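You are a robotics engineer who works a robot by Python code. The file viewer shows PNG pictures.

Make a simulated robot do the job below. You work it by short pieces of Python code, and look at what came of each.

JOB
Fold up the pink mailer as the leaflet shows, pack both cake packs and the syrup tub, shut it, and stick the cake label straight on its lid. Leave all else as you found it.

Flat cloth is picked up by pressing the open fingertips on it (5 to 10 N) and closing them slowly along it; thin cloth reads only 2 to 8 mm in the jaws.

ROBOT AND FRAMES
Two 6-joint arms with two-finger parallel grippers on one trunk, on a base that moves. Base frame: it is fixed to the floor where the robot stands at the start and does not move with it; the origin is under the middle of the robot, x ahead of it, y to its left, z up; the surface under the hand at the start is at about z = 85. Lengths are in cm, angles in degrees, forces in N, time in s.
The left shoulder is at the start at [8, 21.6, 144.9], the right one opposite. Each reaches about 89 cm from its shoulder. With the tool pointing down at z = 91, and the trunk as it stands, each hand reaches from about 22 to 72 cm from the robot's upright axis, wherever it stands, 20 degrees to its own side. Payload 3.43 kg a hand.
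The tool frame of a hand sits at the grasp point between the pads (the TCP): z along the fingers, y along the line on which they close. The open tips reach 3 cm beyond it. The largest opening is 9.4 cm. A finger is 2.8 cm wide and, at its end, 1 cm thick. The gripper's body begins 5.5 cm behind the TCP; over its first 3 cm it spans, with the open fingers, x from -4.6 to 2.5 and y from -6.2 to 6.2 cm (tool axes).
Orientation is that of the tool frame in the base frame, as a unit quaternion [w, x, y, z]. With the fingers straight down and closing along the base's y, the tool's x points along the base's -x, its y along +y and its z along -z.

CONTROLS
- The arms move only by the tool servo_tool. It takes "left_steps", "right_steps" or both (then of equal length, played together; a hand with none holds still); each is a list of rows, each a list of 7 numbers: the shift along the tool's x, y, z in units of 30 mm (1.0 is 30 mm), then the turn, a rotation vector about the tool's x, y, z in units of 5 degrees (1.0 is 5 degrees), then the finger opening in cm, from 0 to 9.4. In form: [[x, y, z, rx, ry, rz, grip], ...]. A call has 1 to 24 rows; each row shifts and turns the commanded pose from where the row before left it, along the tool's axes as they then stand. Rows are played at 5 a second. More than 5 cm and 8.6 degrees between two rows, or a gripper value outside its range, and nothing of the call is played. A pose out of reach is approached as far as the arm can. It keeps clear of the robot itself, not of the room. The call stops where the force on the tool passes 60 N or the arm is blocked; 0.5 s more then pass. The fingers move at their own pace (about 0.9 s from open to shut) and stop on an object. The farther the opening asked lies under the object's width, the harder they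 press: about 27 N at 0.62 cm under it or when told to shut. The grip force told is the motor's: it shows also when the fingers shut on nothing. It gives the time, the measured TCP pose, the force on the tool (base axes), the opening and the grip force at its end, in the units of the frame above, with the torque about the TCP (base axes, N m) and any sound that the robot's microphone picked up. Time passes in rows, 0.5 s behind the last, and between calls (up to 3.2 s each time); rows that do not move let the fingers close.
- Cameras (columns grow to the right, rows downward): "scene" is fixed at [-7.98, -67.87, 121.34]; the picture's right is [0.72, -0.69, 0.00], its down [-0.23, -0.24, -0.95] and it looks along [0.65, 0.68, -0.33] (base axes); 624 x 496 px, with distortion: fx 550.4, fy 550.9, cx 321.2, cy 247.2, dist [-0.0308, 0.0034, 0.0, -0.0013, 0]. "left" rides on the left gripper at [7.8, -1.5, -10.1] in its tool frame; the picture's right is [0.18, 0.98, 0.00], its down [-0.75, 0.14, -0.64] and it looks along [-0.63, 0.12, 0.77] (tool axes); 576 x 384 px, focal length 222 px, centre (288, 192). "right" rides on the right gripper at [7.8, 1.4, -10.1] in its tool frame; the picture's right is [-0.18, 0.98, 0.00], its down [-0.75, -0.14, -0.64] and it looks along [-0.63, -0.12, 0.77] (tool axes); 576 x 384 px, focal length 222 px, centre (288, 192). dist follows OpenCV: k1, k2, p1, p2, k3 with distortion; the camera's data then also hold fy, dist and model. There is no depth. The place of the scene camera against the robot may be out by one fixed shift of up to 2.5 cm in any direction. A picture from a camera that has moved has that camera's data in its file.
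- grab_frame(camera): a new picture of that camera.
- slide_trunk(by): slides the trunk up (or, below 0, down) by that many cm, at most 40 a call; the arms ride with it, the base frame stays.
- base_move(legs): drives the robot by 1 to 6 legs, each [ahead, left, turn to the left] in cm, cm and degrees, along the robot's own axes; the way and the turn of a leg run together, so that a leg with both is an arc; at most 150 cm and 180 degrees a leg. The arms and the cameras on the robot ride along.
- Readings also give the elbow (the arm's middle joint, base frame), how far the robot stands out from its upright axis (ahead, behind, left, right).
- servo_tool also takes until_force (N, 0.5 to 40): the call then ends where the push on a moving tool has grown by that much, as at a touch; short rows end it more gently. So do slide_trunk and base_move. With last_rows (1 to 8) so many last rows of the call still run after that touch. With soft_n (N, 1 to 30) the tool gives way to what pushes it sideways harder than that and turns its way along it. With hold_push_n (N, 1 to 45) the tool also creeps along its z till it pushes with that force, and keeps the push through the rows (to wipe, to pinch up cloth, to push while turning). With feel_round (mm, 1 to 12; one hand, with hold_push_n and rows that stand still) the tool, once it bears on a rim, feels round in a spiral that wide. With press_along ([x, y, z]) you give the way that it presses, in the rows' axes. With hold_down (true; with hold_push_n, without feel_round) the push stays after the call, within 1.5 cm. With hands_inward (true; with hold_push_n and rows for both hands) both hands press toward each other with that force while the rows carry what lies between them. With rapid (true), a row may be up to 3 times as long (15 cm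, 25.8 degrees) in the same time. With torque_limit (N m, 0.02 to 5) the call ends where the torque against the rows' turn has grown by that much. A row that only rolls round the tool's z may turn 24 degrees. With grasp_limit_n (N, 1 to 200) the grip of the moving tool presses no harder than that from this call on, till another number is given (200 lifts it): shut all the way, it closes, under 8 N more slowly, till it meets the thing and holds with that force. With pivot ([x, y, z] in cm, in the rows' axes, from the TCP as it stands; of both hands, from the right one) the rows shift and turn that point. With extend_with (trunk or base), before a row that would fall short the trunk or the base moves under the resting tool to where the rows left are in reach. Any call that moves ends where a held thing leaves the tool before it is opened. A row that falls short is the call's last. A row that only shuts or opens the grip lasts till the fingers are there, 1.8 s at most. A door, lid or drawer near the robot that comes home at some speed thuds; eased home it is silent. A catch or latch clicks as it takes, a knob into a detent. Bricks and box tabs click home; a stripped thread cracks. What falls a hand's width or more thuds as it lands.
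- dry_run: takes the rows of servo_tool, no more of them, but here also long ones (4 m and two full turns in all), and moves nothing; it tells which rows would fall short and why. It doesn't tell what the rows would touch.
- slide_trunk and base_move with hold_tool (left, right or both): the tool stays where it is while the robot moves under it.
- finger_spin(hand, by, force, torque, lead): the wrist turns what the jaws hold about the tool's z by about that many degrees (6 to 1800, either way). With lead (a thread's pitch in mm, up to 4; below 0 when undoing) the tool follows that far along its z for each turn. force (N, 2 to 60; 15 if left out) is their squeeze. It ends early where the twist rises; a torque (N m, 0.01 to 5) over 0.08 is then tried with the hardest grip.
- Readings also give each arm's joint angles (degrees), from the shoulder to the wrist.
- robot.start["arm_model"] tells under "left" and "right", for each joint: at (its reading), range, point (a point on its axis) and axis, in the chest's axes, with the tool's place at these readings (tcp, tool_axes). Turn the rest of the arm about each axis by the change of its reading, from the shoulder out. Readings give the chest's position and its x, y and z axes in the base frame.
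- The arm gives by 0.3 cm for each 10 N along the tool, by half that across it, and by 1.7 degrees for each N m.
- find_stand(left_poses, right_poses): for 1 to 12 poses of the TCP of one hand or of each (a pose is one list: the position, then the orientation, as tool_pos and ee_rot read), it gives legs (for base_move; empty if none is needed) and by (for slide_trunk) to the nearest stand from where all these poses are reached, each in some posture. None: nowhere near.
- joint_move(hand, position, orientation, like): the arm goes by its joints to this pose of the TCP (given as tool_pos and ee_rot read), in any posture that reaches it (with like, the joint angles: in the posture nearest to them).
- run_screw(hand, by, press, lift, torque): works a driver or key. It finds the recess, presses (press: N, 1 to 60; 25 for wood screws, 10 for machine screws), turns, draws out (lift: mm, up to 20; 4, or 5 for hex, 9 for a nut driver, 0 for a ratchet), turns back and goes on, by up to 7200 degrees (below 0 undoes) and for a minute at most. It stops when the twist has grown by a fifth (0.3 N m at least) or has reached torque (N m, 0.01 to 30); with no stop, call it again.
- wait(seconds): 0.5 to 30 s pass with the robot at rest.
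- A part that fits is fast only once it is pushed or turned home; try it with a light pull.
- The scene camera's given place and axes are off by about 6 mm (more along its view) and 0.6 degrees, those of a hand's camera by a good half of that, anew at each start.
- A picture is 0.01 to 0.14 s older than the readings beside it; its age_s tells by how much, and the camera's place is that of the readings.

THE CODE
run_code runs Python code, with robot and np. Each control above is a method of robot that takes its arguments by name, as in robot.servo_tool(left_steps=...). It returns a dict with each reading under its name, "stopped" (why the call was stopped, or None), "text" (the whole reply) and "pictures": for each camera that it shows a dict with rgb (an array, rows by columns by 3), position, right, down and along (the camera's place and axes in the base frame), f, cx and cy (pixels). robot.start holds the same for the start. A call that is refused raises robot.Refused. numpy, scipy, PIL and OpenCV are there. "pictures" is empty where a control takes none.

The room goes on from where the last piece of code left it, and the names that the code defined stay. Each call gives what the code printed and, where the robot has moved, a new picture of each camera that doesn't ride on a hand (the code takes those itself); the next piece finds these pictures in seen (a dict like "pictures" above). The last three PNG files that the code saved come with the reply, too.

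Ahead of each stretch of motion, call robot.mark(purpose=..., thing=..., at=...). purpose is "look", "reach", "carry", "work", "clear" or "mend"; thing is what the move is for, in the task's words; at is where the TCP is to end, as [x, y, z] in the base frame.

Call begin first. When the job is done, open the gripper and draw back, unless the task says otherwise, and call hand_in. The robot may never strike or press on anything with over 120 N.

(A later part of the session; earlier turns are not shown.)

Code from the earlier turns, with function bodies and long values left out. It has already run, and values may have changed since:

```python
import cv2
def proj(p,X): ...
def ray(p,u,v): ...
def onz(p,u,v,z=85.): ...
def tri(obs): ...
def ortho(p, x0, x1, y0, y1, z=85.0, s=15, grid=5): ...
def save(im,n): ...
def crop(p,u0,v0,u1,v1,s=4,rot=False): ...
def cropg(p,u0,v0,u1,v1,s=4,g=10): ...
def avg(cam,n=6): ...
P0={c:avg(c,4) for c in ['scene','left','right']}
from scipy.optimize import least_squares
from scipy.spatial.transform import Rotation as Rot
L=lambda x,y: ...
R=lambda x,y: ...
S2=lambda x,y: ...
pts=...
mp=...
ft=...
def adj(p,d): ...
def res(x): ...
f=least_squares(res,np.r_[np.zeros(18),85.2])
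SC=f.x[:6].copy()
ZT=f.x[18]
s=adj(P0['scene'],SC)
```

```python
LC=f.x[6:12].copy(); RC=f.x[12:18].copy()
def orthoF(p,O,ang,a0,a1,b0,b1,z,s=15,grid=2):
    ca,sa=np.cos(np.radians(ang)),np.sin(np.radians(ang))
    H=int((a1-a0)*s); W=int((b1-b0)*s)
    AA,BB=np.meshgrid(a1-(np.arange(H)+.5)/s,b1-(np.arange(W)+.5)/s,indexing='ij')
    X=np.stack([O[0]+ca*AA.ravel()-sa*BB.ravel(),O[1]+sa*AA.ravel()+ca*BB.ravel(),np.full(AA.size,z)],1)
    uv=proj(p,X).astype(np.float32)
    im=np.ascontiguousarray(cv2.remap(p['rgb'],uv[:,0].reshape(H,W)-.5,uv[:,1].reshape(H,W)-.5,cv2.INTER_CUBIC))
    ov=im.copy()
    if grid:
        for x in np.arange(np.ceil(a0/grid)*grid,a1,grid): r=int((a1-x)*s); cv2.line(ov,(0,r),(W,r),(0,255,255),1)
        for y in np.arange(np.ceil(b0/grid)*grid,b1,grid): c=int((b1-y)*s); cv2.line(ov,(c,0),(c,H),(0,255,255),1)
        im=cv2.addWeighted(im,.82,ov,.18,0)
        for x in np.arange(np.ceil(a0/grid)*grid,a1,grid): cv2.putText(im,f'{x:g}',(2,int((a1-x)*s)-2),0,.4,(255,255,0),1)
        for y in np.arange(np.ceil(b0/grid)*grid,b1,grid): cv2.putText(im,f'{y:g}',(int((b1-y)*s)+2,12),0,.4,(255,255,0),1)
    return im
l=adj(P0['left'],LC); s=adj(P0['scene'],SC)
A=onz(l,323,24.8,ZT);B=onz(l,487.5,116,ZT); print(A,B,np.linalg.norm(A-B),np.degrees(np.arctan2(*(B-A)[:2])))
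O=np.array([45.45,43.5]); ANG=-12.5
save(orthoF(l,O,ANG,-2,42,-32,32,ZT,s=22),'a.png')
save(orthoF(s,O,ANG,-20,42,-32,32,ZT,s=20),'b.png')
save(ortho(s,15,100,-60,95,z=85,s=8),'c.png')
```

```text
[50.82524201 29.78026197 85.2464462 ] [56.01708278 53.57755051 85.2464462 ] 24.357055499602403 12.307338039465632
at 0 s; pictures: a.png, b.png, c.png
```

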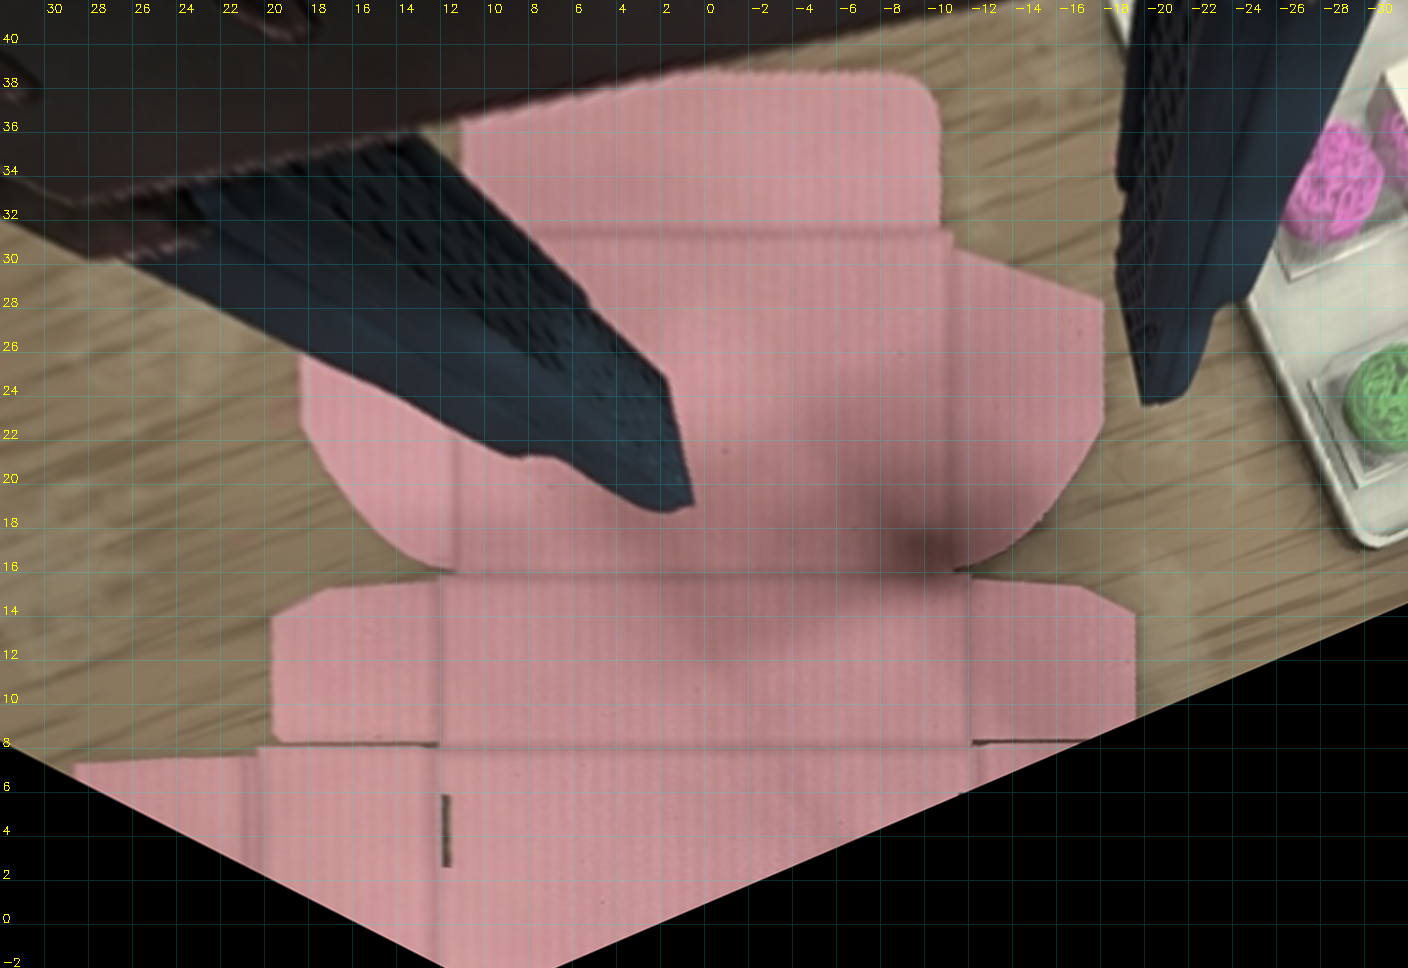

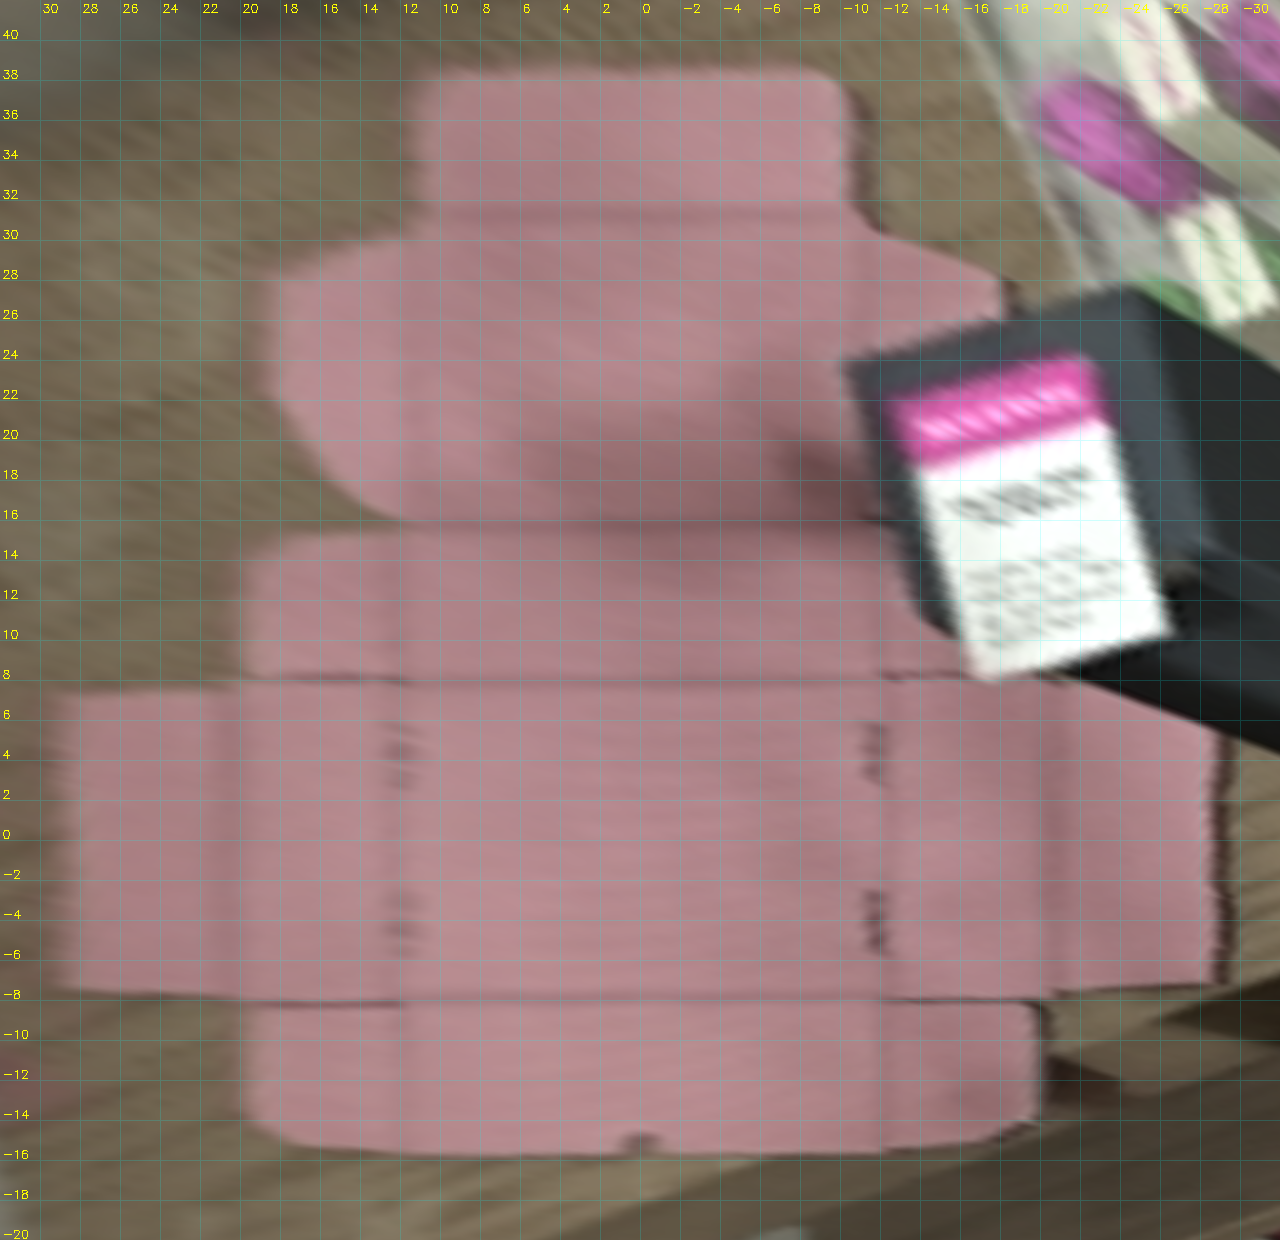

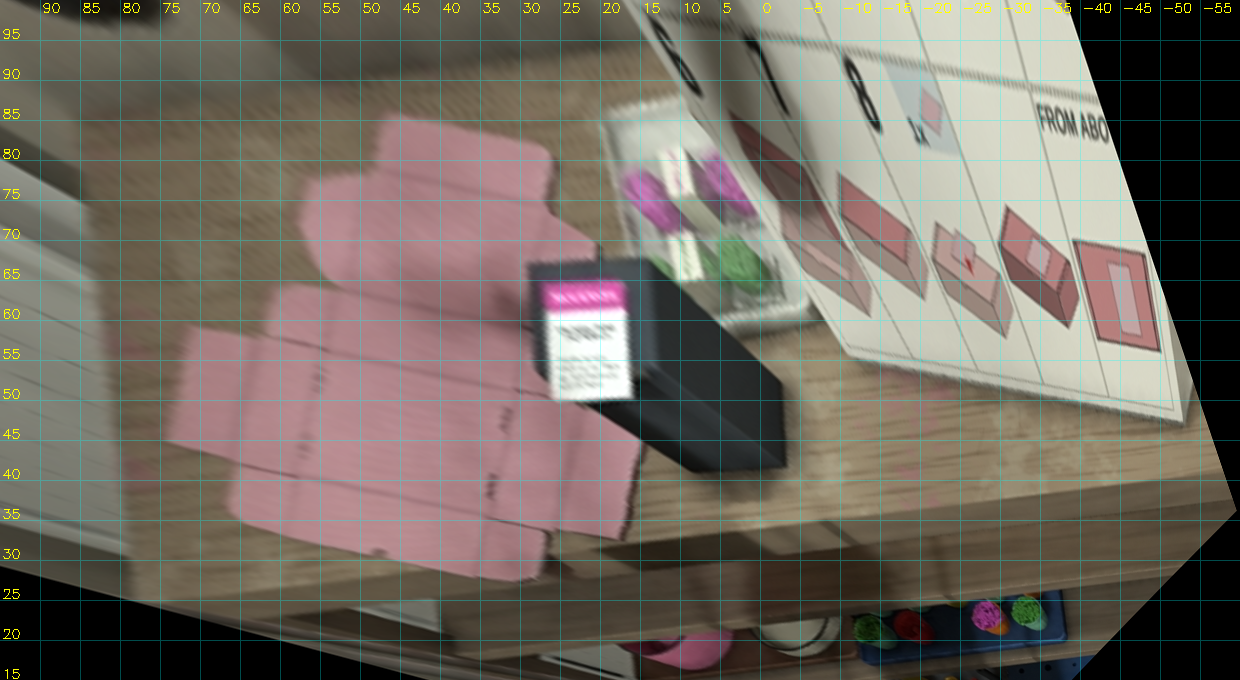

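```python
s=adj(P0['scene'],SC); r_=adj(P0['right'],RC)
for n,uv,z in [('table FL',(3,209),85),('table BL',(196,171),85),('front edge',(135,263),85),('front edge',(320,347),85),('front edge',(600,462),85),('door foot',(2,315),0),('door foot2',(38,305),0),('leg foot',(75,492),0),('disp foot near',(263.3,286.8),85),('disp foot R',(309.7,269.3),85),('disp foot L',(218.4,269.3),85),('leaflet L',(359,278),85),('leaflet R',(595,407),85)]:
    print(n,onz(s,*uv,z).round(1))
D=onz(s,263.3,286.8,85)
for h in [6,6.5,7,7.5]: print(h,onz(s,262.5,245.3,85+h).round(1),[onz(s,*uv,85+h+.1).round(1) for uv in [(207.8,235),(237,246.2),(289.8,229.5),(260.5,220)]])
print('table back',onz(l,10,246,85),onz(l,500,266,85),onz(l,547,237,85),onz(r_,500,240,85))
AM=robot.start['arm_model']
def fk(h,q,chest=None,ax=None):
    m=AM[h]; Rr=np.eye(3); t=np.zeros(3); pts=[]
    for i in range(7):
        p=np.array(m['point'][i]); pts.append(Rr@p+t)
        a=np.array(m['axis'][i])
        if not a.any(): continue
        Ri=Rot.from_rotvec(a/np.linalg.norm(a)*np.radians(q[i]-m['at'][i])).as_matrix()
        t=t+Rr@(p-Ri@p); Rr=Rr@Ri
    return Rr@np.array(m['tcp'])+t, Rr@np.array(m['tool_axes']).T, np.array(pts)
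for h in AM:
    p=np.array(AM[h]['point']); print(h,np.linalg.norm(p[3]-p[1]),np.linalg.norm(p[5]-p[3]),np.linalg.norm(np.array(AM[h]['tcp'])-p[5]))
save(cropg(P0['scene'],0,0,320,496,2.5,20),'a.png')
save(np.hstack([crop(P0['scene'],365,120,470,215,7),cv2.resize(crop(P0['left'],330,140,460,258,6),(735,665))]),'b.png')
```

```text
table FL [25.1 77.1 85. ]
table BL [83.4 84.2 85. ]
front edge [31.7 21.  85. ]
front edge [ 35.  -23.2  85. ]
front edge [ 39.  -56.5  85. ]
door foot [ 46.8 213.4   0. ]
door foot2 [ 63.7 213.2   0. ]
leg foot [28.1 72.5 -0. ]
disp foot near [41.7 -3.1 85. ]
disp foot R [52.3 -2.6 85. ]
disp foot L [40.8  8.3 85. ]
leaflet L [ 55.6 -11.2  85. ]
leaflet R [ 47.4 -52.9  85. ]
6 [43.6 -0.7 91. ] [array([40. ,  9.6, 91.1]), array([40.2,  1.5, 91.1]), array([52.2,  2.4, 91.1]), array([52. , 10.6, 91.1])]
6.5 [42.7 -1.9 91.5] [array([39.2,  8.3, 91.6]), array([39.4,  0.3, 91.6]), array([51.1,  1.2, 91.6]), array([51. ,  9.2, 91.6])]
7 [41.9 -3.  92. ] [array([38.3,  7. , 92.1]), array([38.5, -0.9, 92.1]), array([50.1, -0. , 92.1]), array([50. ,  7.9, 92.1])]
7.5 [41.  -4.2 92.5] [array([37.5,  5.7, 92.6]), array([37.7, -2.1, 92.6]), array([49.1, -1.2, 92.6]), array([49. ,  6.5, 92.6])]
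table back [ 99.25436875 -24.74070555  85.        ] [86.77411084 83.55578043 85.        ] [75.71476037 84.56295531 85.        ] [94.04646494 18.27067023 85.        ]
left 36.42741138208972 31.96762268295846 20.50000243902425
right 36.432418256272804 31.97210033763813 20.500087804690004
at 0 s; pictures: a.png, b.png
```

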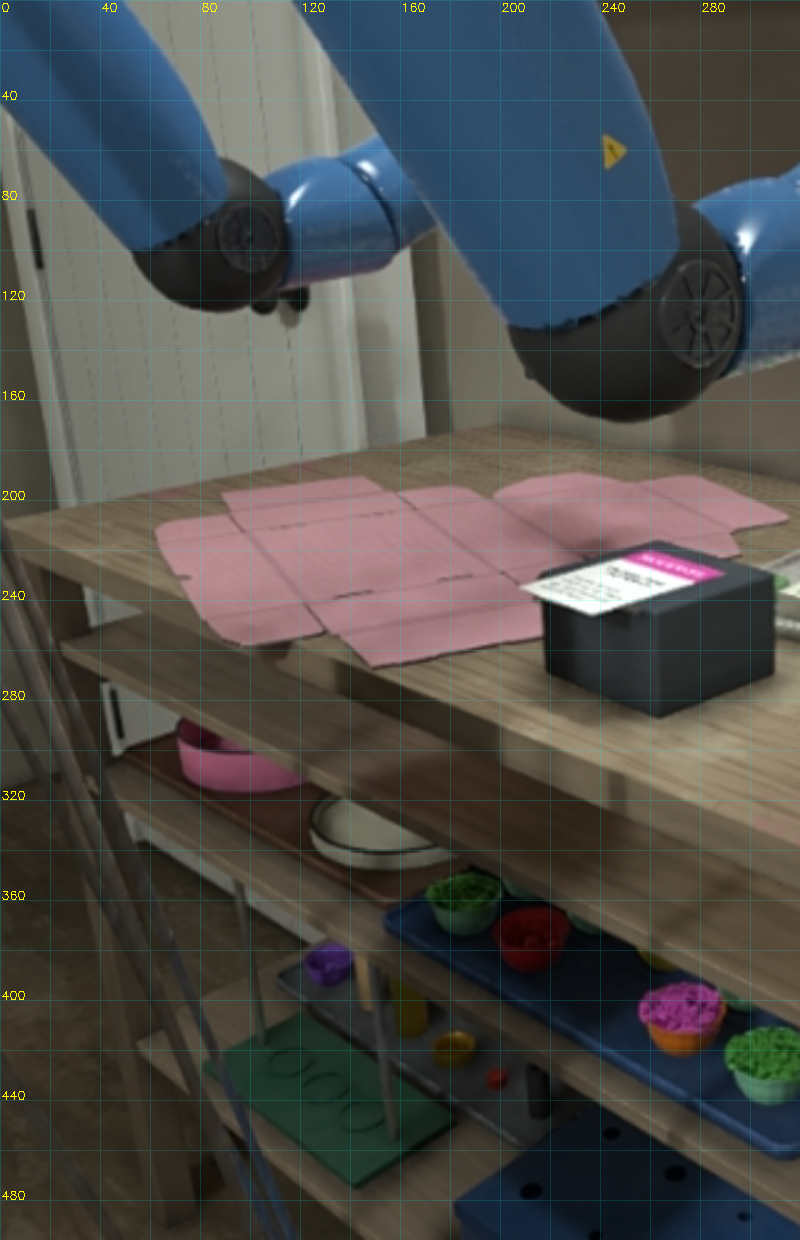

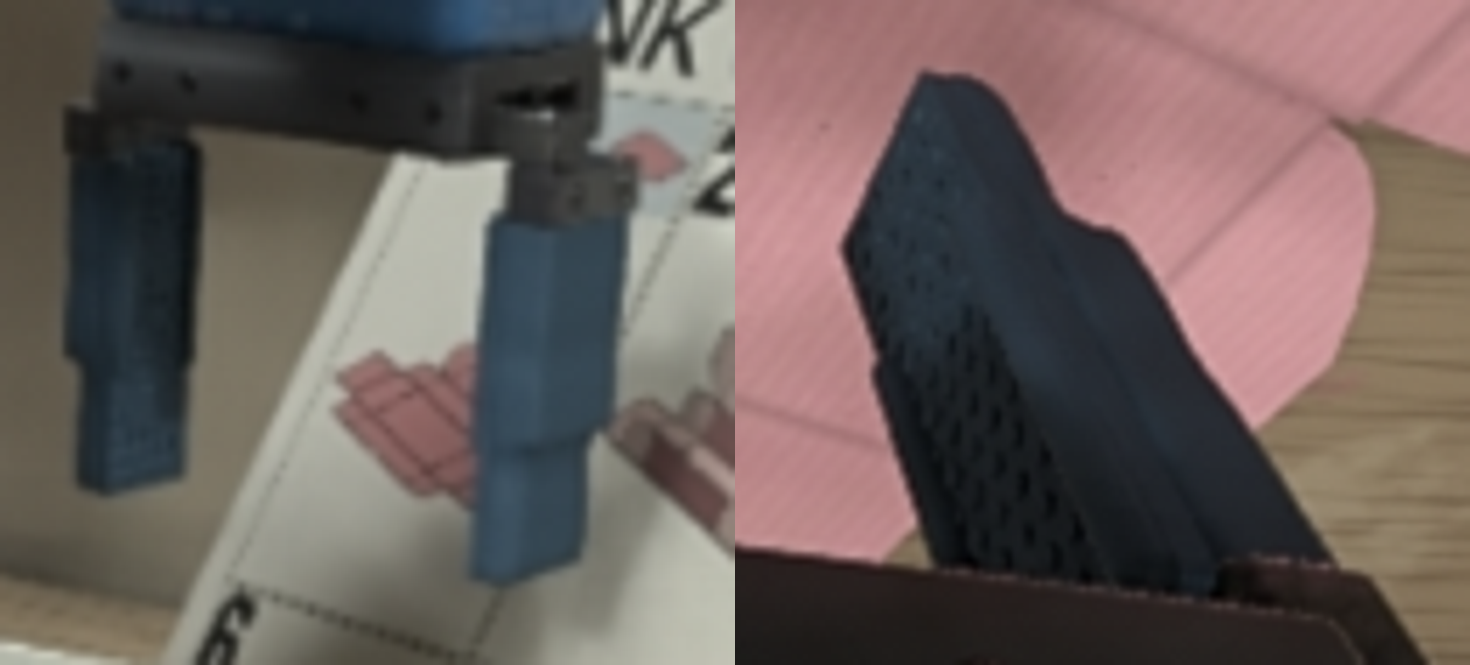

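```python
ez=np.array([0,0,1.])
def Rz(d): return Rot.from_euler('z',d,degrees=True).as_matrix()
def Rax(a,d): a=np.array(a,float); return Rot.from_rotvec(a/np.linalg.norm(a)*np.radians(d)).as_matrix()
def q2R(q): return Rot.from_quat([q[1],q[2],q[3],q[0]]).as_matrix()
def R2q(Rm): q=Rot.from_matrix(Rm).as_quat(); return [q[3],q[0],q[1],q[2]]
def ori(z,x):
    z=np.array(z,float); z/=np.linalg.norm(z); x=np.array(x,float); x=x-z*(x@z); x/=np.linalg.norm(x)
    return np.stack([x,np.cross(z,x),z],1)
BOX={'O':np.array([45.45,43.5,85.0]),'ang':-12.4}
def W(a,b,z): return BOX['O']+Rz(BOX['ang'])@np.array([a,b,z],float)
def WR(Rm): return Rz(BOX['ang'])@Rm
def toB(X): return Rz(-BOX['ang'])@(np.array(X,float)-BOX['O'])
def ik(h,p,Rm,chest,head,q0=None):
    m=AM[h]; Rc=Rz(head); pl=Rc.T@(np.array(p)-chest); Rl=Rc.T@Rm
    idx=[0,1,3,4,5,6]; lo=np.array(m['range'])[idx,0]; hi=np.array(m['range'])[idx,1]
    q0=np.array(m['at'] if q0 is None else q0,float)
    def ful(x): q=np.zeros(7); q[idx]=x; return q
    def rs(x):
        t,Rr,_=fk(h,ful(x)); return np.r_[t-pl,np.degrees(Rot.from_matrix(Rr.T@Rl).as_rotvec())*.4]
    f=least_squares(rs,np.clip(q0[idx],lo+.01,hi-.01),bounds=(lo,hi))
    q=ful(f.x); return q,np.linalg.norm(f.fun),(Rc@fk(h,q)[2].T).T+chest
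def tilt(zdir,xdir): return WR(ori(zdir,xdir))
ch=np.array([-4.5,46,144.9]); hd=6.5
sn=lambda d:np.sin(np.radians(d)); cs=lambda d:np.cos(np.radians(d))
T=[('left','hold',W(0,6,3.2),tilt([0,0,-1],[-1,0,0])),
('right','front edge',W(-11.5,-9,3),tilt([sn(4),0,-1],[0,-1,0])),
('right','front edge 25',W(-13,-9,3),tilt([sn(25),0,-cs(25)],[0,-1,0])),
('right','front over',W(0,-9,8),tilt([0,0,-1],[0,-1,0])),
('right','lidflap',W(25,-13.7,3),tilt([0,sn(3),-1],[-1,0,0])),
('right','lidflap45',W(25,-16,7),tilt([0,1,-1],[-1,0,0])),
('right','lid up',W(7.9,-16,17),tilt([0,1,0],[0,0,-1])),
('right','lid over',W(0.7,-16,15.5),tilt([0,1,0],[sn(25),0,-cs(25)])),
('right','side edge',W(0,-24,3),tilt([0,sn(3),-1],[-1,0,0])),
('left','side edge',W(0,24,3),tilt([0,-sn(3),-1],[-1,0,0])),
('left','lidflap',W(25,13.7,3),tilt([0,-sn(3),-1],[-1,0,0])),
('right','tuck side',W(33,-6,3),tilt([0,sn(3),-1],[-1,0,0])),
('right','green',np.array([62.4,3.7,88.5]),ori([0,0,-1],[0.2,-1,0])),
('right','tub',np.array([79,3.,88.5]),ori([0,0,-1],[-1,0,0])),
('right','label',np.array([37.5,3.,92.1]),ori([1,0,0],[0,-1,0])),
]
for h,n,p,Rm in T:
    q,e,pts=ik(h,p,Rm,ch,hd); print(h,n,p.round(1),q.round(0),round(e,2),'elbow',pts[3].round(0))
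```

```text
left hold [46.7 49.4 88.2] [-29.  24.   0.  65.   0. -89.  10.] 0.0 elbow [ 17.  61. 113.]
right front edge [32.3 37.2 88. ] [-19. -12.   0. 109.  -2. -93. -52.] 0.0 elbow [  2.  24. 109.]
right front edge 25 [30.8 37.5 88. ] [-34. -22.   0. 113. -20. -76. -35.] 0.0 elbow [ -2.  19. 110.]
right front over [43.5 34.7 93. ] [  -7.    5.    0.   99.    0. -104.  -64.] 0.0 elbow [ 13.  27. 109.]
right lidflap [66.9 24.8 88. ] [  8.  53.   0.  12.   3. -62.   9.] 2.03 elbow [ 37.  25. 126.]
right lidflap45 [66.4 22.5 92. ] [ 23.  51.   0.  12.  47. -71. -22.] 2.16 elbow [ 35.  17. 125.]
right lid up [ 49.7  26.2 102. ] [  33.   16.    0.   65.   88. -104. -100.] 0.0 elbow [ 18.  20. 111.]
right lid over [ 42.7  27.7 100.5] [  35.    4.    0.   77.   87. -106. -124.] 0.0 elbow [ 11.  23. 109.]
right side edge [40.3 20.1 88. ] [ 17.  -1.   0.  98.   3. -96.   2.] 0.0 elbow [  9.  25. 109.]
left side edge [50.6 66.9 88. ] [ -7.  24.   0.  63.   3. -88. -12.] 0.0 elbow [ 19.  68. 113.]
left lidflap [72.8 51.5 88. ] [-19.  56.   0.  12.   3. -53.  -1.] 11.23 elbow [ 32.  61. 128.]
right tuck side [76.4 30.6 88. ] [  3.  55.   0.  12.   3. -54.  15.] 8.81 elbow [ 38.  27. 127.]
right green [62.4  3.7 88.5] [  28.   53.    0.   12.   -0.  -63. -122.] 1.62 elbow [ 35.  14. 126.]
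right tub [79.   3.  88.5] [ 24.  57.   0.  12.  -0. -52. -17.] 13.06 elbow [ 37.  16. 128.]
right label [37.5  3.  92.1] [ 70.  -9.   0.  75. -78.  66. -27.] 0.0 elbow [  5.  28. 109.]
at 0 s; pictures: none, as the robot has not moved
```

```python
from scipy.spatial.transform import Slerp
ST={}
def upd(r):
    for k in r:
        if k not in('pictures','text'): ST[k]=r[k]
    return r
upd(robot.start)
def pose(h): return np.array(ST[h+'_tool_pos'],float), q2R(ST[h+'_ee_rot'])
def rep(r,hs=('left','right')):
    print('t',r['time'],'stopped:',r['stopped'])
    for h in hs:
        if h+'_tool_pos' not in r: continue
        p,Rm=pose(h); Rb=Rz(-BOX['ang'])
        print(' ',h,'W',p.round(2),'B',toB(p).round(2),'z',(Rb@Rm[:,2]).round(3),'x',(Rb@Rm[:,0]).round(3),'F(B)',(Rb@np.array(r[h+'_ft_force'])).round(1),'M',r[h+'_moment'],'w',r[h+'_width'],'g',r[h+'_gripper_force'],'q',np.round(r[h+'_joint angles']).astype(int))
    for ln in r['text'].split('\n'):
        if not any(ln.startswith(k) for k in ['time','left_','right_','trunk travel','robot x','stands out','chest']) and ln.strip(): print('  >',ln)
robot.mark(purpose='reach',thing='pink mailer',at=[49.4,80,103.5])
r=upd(robot.base_move(legs=[[-2.3,46,6.5]])); print(r['text'])
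CAL={'scene':SC,'left':np.zeros(6),'right':np.zeros(6)}
def snap(c,n=2):
    p=avg(c,n)
    return adj(p,SC) if c=='scene' else p
P1={c:snap(c) for c in ['scene','left','right']}
save(crop(P1['left'],0,0,576,384,2),'a.png'); save(crop(P1['right'],0,0,576,384,2),'b.png')
```

```text
time: 3.6
left_tool_pos: [48.99, 80.49, 103.48]
left_ee_rot: [0.0, -0.06, 0.998, -0.001]
left_ft_force: [-0.2, -0.4, 0.1]
left_moment: [0.01, 0.0, 0.0]
left_width: 9.42
left_gripper_force: 0.0
left_joint angles: [6.8, 27.1, 0.0, 87.3, 0.0, -114.4, -6.8]
left_elbow: [19.72, 73.03, 113.99]
right_tool_pos: [53.9, 33.86, 103.51]
right_ee_rot: [0.001, -0.062, 0.998, 0.0]
right_ft_force: [-0.1, 0.7, 0.2]
right_moment: [-0.02, 0.02, 0.02]
right_width: 9.42
right_gripper_force: 0.0
right_joint angles: [-2.5, 25.4, 0.0, 89.9, 0.0, -115.2, 2.5]
right_elbow: [24.0, 28.44, 113.6]
trunk travel left (down, up): [-78.0, 6.0]
robot x, y, heading: [-5.07, 46.28, 6.9]
stands out: [62.5, 34.9, 35.2, 33.7]
chest position: [-5.11, 46.15, 144.8]
chest axes: [[0.9925, 0.1221, -0.0002], [-0.1221, 0.9925, -0.0008], [0.0001, 0.0009, 1.0]]
at 4 s; pictures: scene, a.png, b.png
```

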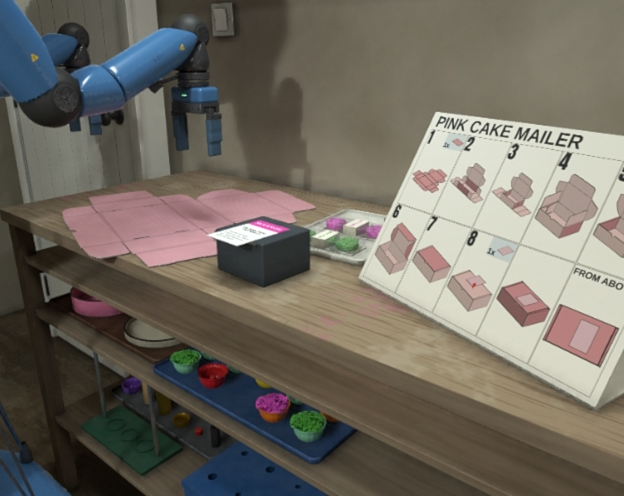

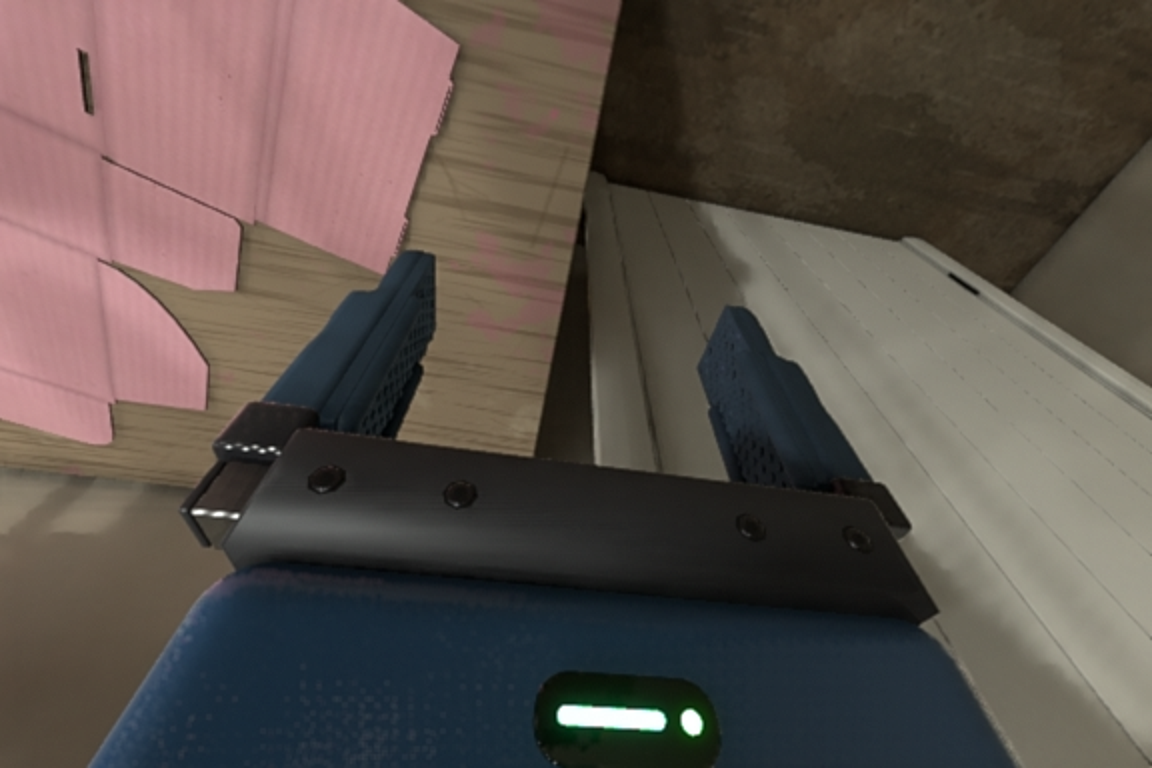

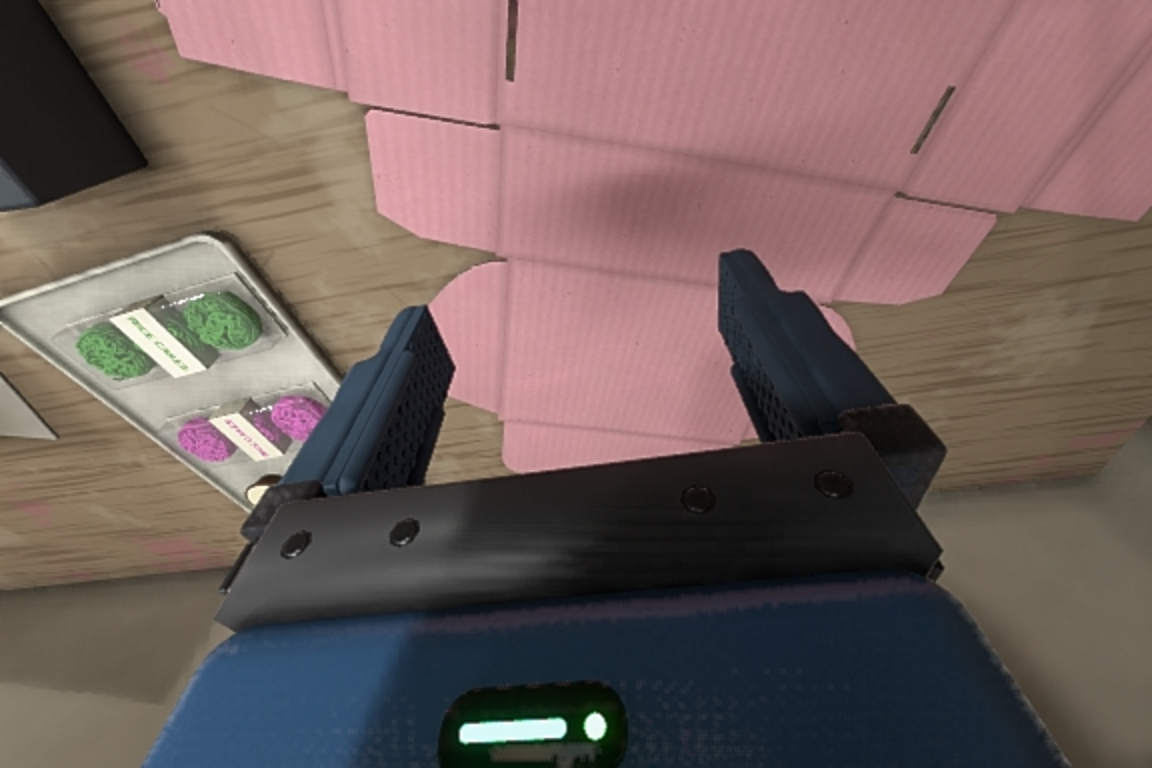

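```python
P1['scene']=snap('scene',6)
save(crop(P1['scene'],405,125,624,265,7),'a.png')
save(cropg(P1['left'],0,0,250,240,5),'b.png')
save(cropg(P1['right'],60,0,576,250,3),'c.png')
```

```text
at 4 s; pictures: a.png, b.png, c.png
```

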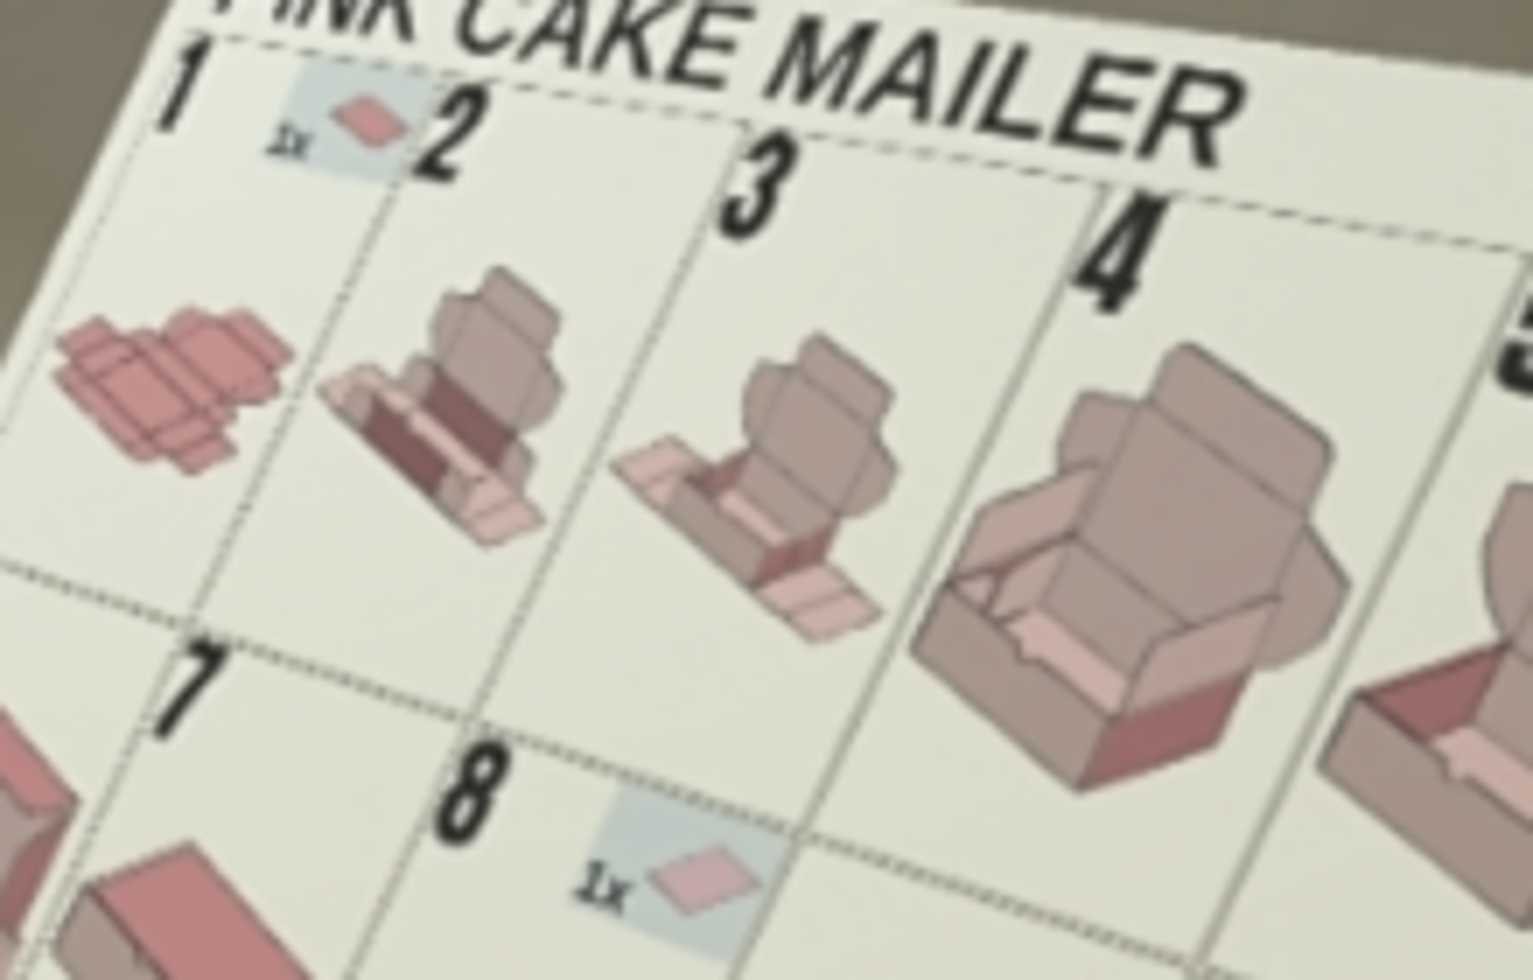

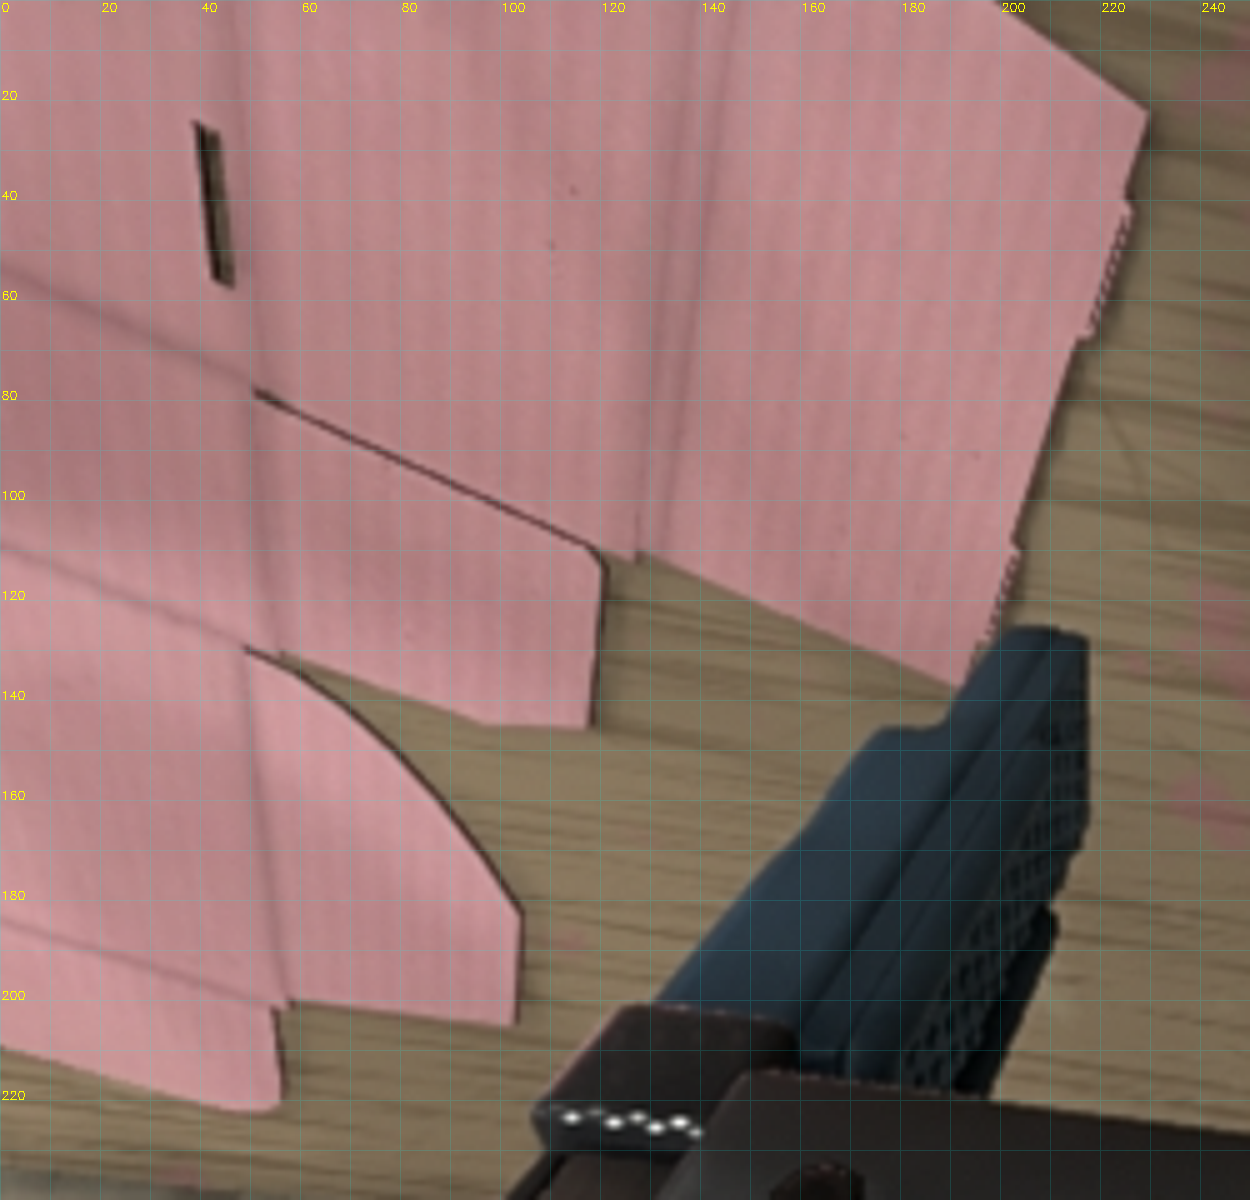

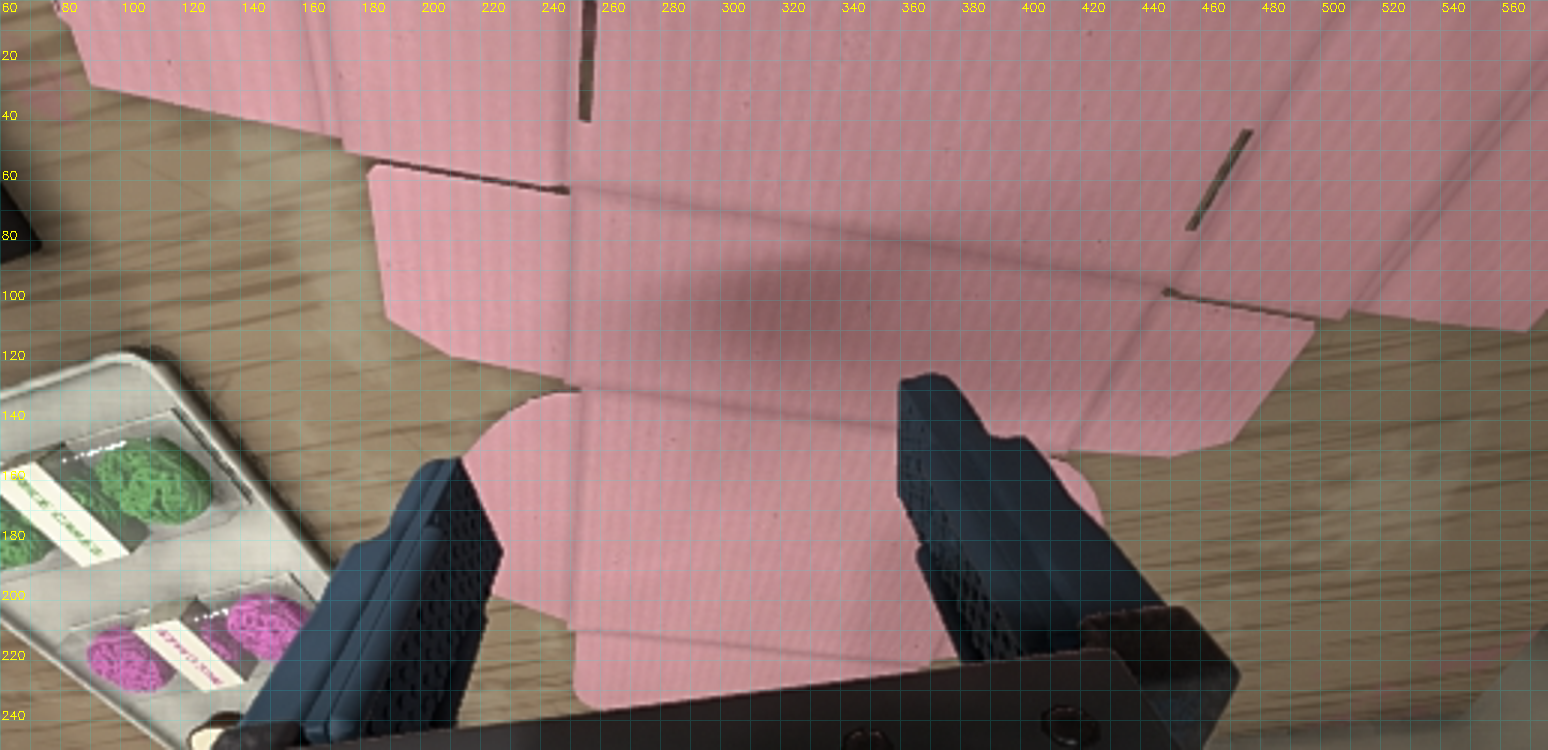

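```python
def camadj(p,d):
    # d in the camera's own axes
    Rc=np.stack([p['right'],p['down'],p['along']],1); q=dict(p)
    q['position']=p['position']+Rc@d[:3]; R2=Rc@Rot.from_rotvec(np.radians(d[3:6])).as_matrix()
    q['right'],q['down'],q['along']=R2.T; return q
l0=lambda x,y:('l0',200+x/4,y/4); l1=lambda x,y:('l1',x/5,y/5); r1=lambda x,y:('r1',60+x/3,y/3); s0=lambda x,y:('s',50+x/5.5,170+y/5.5)
OBS={'slitR':[l0(492,99),r1(570,190),s0(828,322)],
'slitL':[l0(1148,464),l1(253,392),r1(1164,291),s0(645,187)],
'slotL1':[l0(1210,392),l1(224,284),r1(1191,230)],'slotL2':[l0(1318,284),l1(207,126),r1(1248,130)],
'outerL':[l0(1314,552),l1(636,563),r1(1344,320),s0(588,147)],
'innerL':[l0(1481,616),l1(962,688),r1(1528,331),s0(528,113)],
'earL1':[l0(1148,675),l1(588,727),r1(1232,441)],'earL2':[l0(1071,680),l1(485,724),r1(1171,456)],
'earR1':[l0(153,212),r1(387,318)],'earR2':[l0(225,299),r1(451,356)],
'hingeR':[l0(396,403),r1(581,391)],'hingeL':[l0(942,647),l1(245,648),s0(808,162)],
'flapL1':[l0(942,820),l1(520,912)],'flapRroot':[l0(243,742),r1(568,619),s0(1332,238)],'flapR2':[l0(92,637),s0(1355,288)],
'innerLf':[l1(1148,112),s0(213,150)]}
for k,(a,b,c) in pts.items() if isinstance(pts,dict) else []: OBS[k]=[('l0',*a),('r0',*b)]+([('s',*c)] if c else [])
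if 'g_nr' not in OBS:
    L=lambda x,y:('l0',x/5,20+y/5); R_=lambda x,y:('r0',356+x/5,y/5); S2=lambda x,y:('s',200+x/5.5,140+y/5.5)
    OBS.update({'g_nr':[L(226,260),R_(625,429),S2(684,548)],'g_nl':[L(363,254),R_(785,372),S2(618,535)],'g_fr':[L(387,505),R_(600,645),S2(766,507)],'g_fl':[L(507,503),R_(741,598),S2(706,495)],
    'p_nr':[L(450,663),R_(534,797),S2(853,481)],'p_nl':[L(560,658),R_(659,759),S2(790,472)],'p_fr':[L(555,825),R_(525,938),S2(928,445)],'p_fl':[L(655,820),R_(633,907),S2(870,436)]})
OBS['g_fr'].append(r1(81,566)); OBS['g_fl'].append(r1(131,554)); OBS['p_fr'].append(r1(205,690)); OBS['p_fl'].append(r1(245,680)); OBS['p_nr'].append(r1(133,627)); OBS['p_nl'].append(r1(176,619))
def cams(x): return {'s':adj(P0['scene'],x[:6]),'l0':camadj(P0['left'],x[6:12]),'l1':camadj(P1['left'],x[6:12]),'r0':camadj(P0['right'],x[12:18]),'r1':camadj(P1['right'],x[12:18])}
def res(x):
    C=cams(x); o=[]
    for k,ob in OBS.items():
        ob=[(C[c],u,v) for c,u,v in ob]; X,_=tri(ob)
        for p,u,v in ob: o+=list((proj(p,X)[0]-(u,v))/.7)
    for X,b in ft: o+=list((proj(C['s'],X)[0]-b)/1.5)
    o+=list(x[:3]/1.5)+list(x[3:6]/.4)+list(x[6:9]/.2)+list(x[9:12]/.25)+list(x[12:15]/.2)+list(x[15:18]/.25)
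    return np.array(o)
f=least_squares(res,np.zeros(18),loss='soft_l1'); print(f.x.round(2),np.sqrt(np.mean(f.fun**2)))
C=cams(f.x)
for k,ob in OBS.items():
    X,e=tri([(C[c],u,v) for c,u,v in ob]); print(k,X.round(2),toB(X).round(2),np.round(e,2))
# fingertip corners as seen by own cameras
for h,c,uvs in [('left','l0',[(217,127),(363,152.5),(348.8,184)]),('right','r0',[(213.5,152.8),(227.6,184),(359.6,127.5)])]:
    p=C[c]; Rm=q2R(robot.start[h+'_ee_rot']); t=np.array(robot.start[h+'_tool_pos'])
    for uv in uvs:
        d=Rm.T@ray(p,*uv); o=Rm.T@(p['position']-t); print(h,(o+d*(3-o[2])/d[2]).round(2))
```

```text
[ 0.13  0.06 -0.92 -0.43  0.15 -0.06 -0.02 -0.03 -0.01  0.08 -0.16 -0.24
  0.04  0.05 -0.03 -0.1   0.06  0.05] 0.49233700709539885
slitR [50.81 29.7  85.31] [  8.2  -12.33   0.31] [0.03 0.02 0.03]
slitL [55.99 53.25 85.18] [ 8.2  11.79  0.18] [0.03 0.03 0.06 0.09]
slotL1 [53.66 53.41 85.24] [ 5.89 11.44  0.24] [0.01 0.03 0.04]
slotL2 [50.49 54.08 85.22] [ 2.65 11.42  0.22] [0.02 0.02 0.02]
outerL [57.6  61.26 85.22] [ 8.05 19.95  0.22] [0.05 0.   0.04 0.03]
innerL [58.63 69.36 85.22] [ 7.31 28.09  0.22] [0.03 0.03 0.01 0.06]
earL1 [63.15 59.3  85.23] [13.89 19.23  0.23] [0.06 0.02 0.07]
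earL2 [63.84 56.61 85.3 ] [15.14 16.76  0.3 ] [0.03 0.03 0.05]
earR1 [54.95 21.29 85.36] [ 14.05 -19.65   0.36] [0.03 0.03]
earR2 [56.77 23.41 85.17] [ 15.37 -17.19   0.17] [0.03 0.03]
hingeR [58.57 28.88 85.58] [ 15.95 -11.46   0.58] [0.02 0.02]
hingeL [63.3  50.93 85.37] [15.84 11.09  0.37] [0.18 0.03 0.18]
flapL1 [71.28 56.11 85.25] [22.52 17.86  0.25] [0.14 0.14]
flapRroot [72.93 25.7  85.14] [ 30.66 -11.48   0.14] [0.04 0.07 0.03]
flapR2 [68.99 19.66 85.16] [ 28.11 -18.23   0.16] [0.07 0.07]
innerLf [44.32 72.47 85.34] [-7.32 28.05  0.34] [0.01 0.01]
g_nr [60.05  1.64 87.57] [ 23.25 -37.75   2.57] [0.05 0.06 0.06]
g_nl [59.47  4.47 87.52] [ 22.08 -35.11   2.52] [0.02 0.05 0.06]
g_fr [65.26  2.81 87.63] [ 28.09 -35.49   2.63] [0.03 0.07 0.09 0.04]
g_fl [64.75  5.62 87.55] [ 26.99 -32.85   2.55] [0.03 0.13 0.13 0.02]
p_nr [69.69  2.69 87.6 ] [ 32.44 -34.66   2.6 ] [0.05 0.13 0.13 0.06]
p_nl [69.13  5.48 87.53] [ 31.29 -32.05   2.53] [0.07 0.02 0.04 0.1 ]
p_fr [74.97  3.85 87.65] [ 37.35 -32.39   2.65] [0.1  0.04 0.04 0.08]
p_fl [74.45  6.57 87.51] [ 36.25 -29.84   2.51] [0.04 0.11 0.16 0.09]
left [ 1.37 -4.91  3.  ]
left [1.37 4.73 3.  ]
left [-1.36  4.75  3.  ]
right [ 1.42 -4.89  3.  ]
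right [-1.28 -4.91  3.  ]
right [1.44 4.73 3.  ]
at 4 s; pictures: none, as the robot has not moved
```

```python
from scipy.interpolate import PchipInterpolator
SC=f.x[:6].copy(); CAL={'left':f.x[6:12].copy(),'right':f.x[12:18].copy()}
def snap(c,n=2):
    p=avg(c,n)
    return adj(p,SC) if c=='scene' else camadj(p,CAL[c])
BOX['O']=W(0,-0.24,0)
GRIP={'left':9.4,'right':9.4}
def dense(p0,R0,g0,wps,v=4.2,w=7.5):
    Ps=[np.array(p0,float)]+[np.array(a[0],float) for a in wps]; Rs=[R0]+[a[1] for a in wps]
    Gs=[g0]
    for a in wps: Gs.append(a[2] if len(a)>2 and a[2] is not None else Gs[-1])
    s=[0]
    for i in range(1,len(Ps)):
        ang=np.degrees(Rot.from_matrix(Rs[i-1].T@Rs[i]).magnitude())
        s.append(s[-1]+max(np.linalg.norm(Ps[i]-Ps[i-1])/v,ang/w,abs(Gs[i]-Gs[i-1])/4,.05))
    s=np.array(s); fp=PchipInterpolator(s,np.array(Ps)); fr=Slerp(s,Rot.from_matrix(np.array(Rs)))
    def at(t):
        t=min(max(t,0),1)*s[-1]; return fp(t),fr(t).as_matrix(),float(np.interp(t,s,Gs))
    return at,s[-1]
def ease(n,on=True):
    w=np.ones(n)
    if on and n>=5: w[0]=.55; w[-1]=.4; w[-2]=.8
    return np.cumsum(w)/w.sum()
def torows(p,Rm,seq):
    rows=[]
    for p2,R2,g in seq:
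        d=Rm.T@(p2-p)/3; rv=np.degrees(Rot.from_matrix(Rm.T@R2).as_rotvec())/5
        rows.append([float(a) for a in d]+[float(a) for a in rv]+[float(np.clip(g,0,9.4))]); p,Rm=p2,R2
    return rows
def okrows(rows): return all(np.linalg.norm(r[:3])*3<4.95 and np.linalg.norm(r[3:6])*5<8.5 for r in rows)
def plan(left=None,right=None,v=4.2,w=7.5,n=None,start=None,eas=True):
    D={}
    for h,wp in (('left',left),('right',right)):
        if wp:
            p,Rm=(start or {}).get(h) or pose(h); D[h]=(p,Rm,*dense(p,Rm,GRIP[h],wp,v,w))
    n=n or int(np.ceil(max(d[3] for d in D.values())+(1 if eas else 0)))
    while True:
        ts=ease(n,eas); seq={h:[d[2](t) for t in ts] for h,d in D.items()}
        rows={h:torows(D[h][0],D[h][1],seq[h]) for h in D}
        if all(okrows(r) for r in rows.values()): return rows,seq
        n+=1
def play(rows,quiet=False,**kw):
    n=len(next(iter(rows.values())))
    for i in range(0,n,24):
        r=upd(robot.servo_tool(**{h+'_steps':rw[i:i+24] for h,rw in rows.items()},**kw))
        for h,rw in rows.items(): GRIP[h]=rw[min(i+23,n-1)][6]
        if r['stopped']: break
    if not quiet: rep(r)
    return r
def dry(rows):
    r=robot.dry_run(**{h+'_steps':rw[:24] for h,rw in rows.items()}); print('DRY',len(next(iter(rows.values()))),r['text'][:700]); return r
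def go(left=None,right=None,v=4.2,w=7.5,n=None,start=None,eas=True,check=False,**kw):
    rows,seq=plan(left,right,v,w,n,start,eas)
    if check: return dry(rows)
    return play(rows,**kw)
def tcp_for(c,Rm,loc): return np.array(c)-Rm@np.array(loc,float)
DOWN=tilt([0,0,-1],[-1,0,0])
Rf=tilt([sn(20),0,-cs(20)],[0,-1,0])
pf=tcp_for(W(-17.3,-10.3,0.1),Rf,[0,4.7,2.0])
print(toB(pf))
Lw=[(W(-0.5,12,10),DOWN),(W(-1.5,6,4.2),DOWN)]
Rw=[(pf+[0,0,6],Rf),(pf+[0,0,3],Rf)]
go(Lw,Rw,check=True)
```

```text
[-13.56748497 -10.3          3.58687992]
DRY 12 right hand would fall short: row 1, 2, 3 (row 1: joint 5 at its end (1 is at the shoulder); short by 2.1 cm and 3.0 degrees; another posture of the arm reaches the last pose; with extend_with the robot looks for a place from which the rows are in reach)
at 4 s; pictures: scene
```

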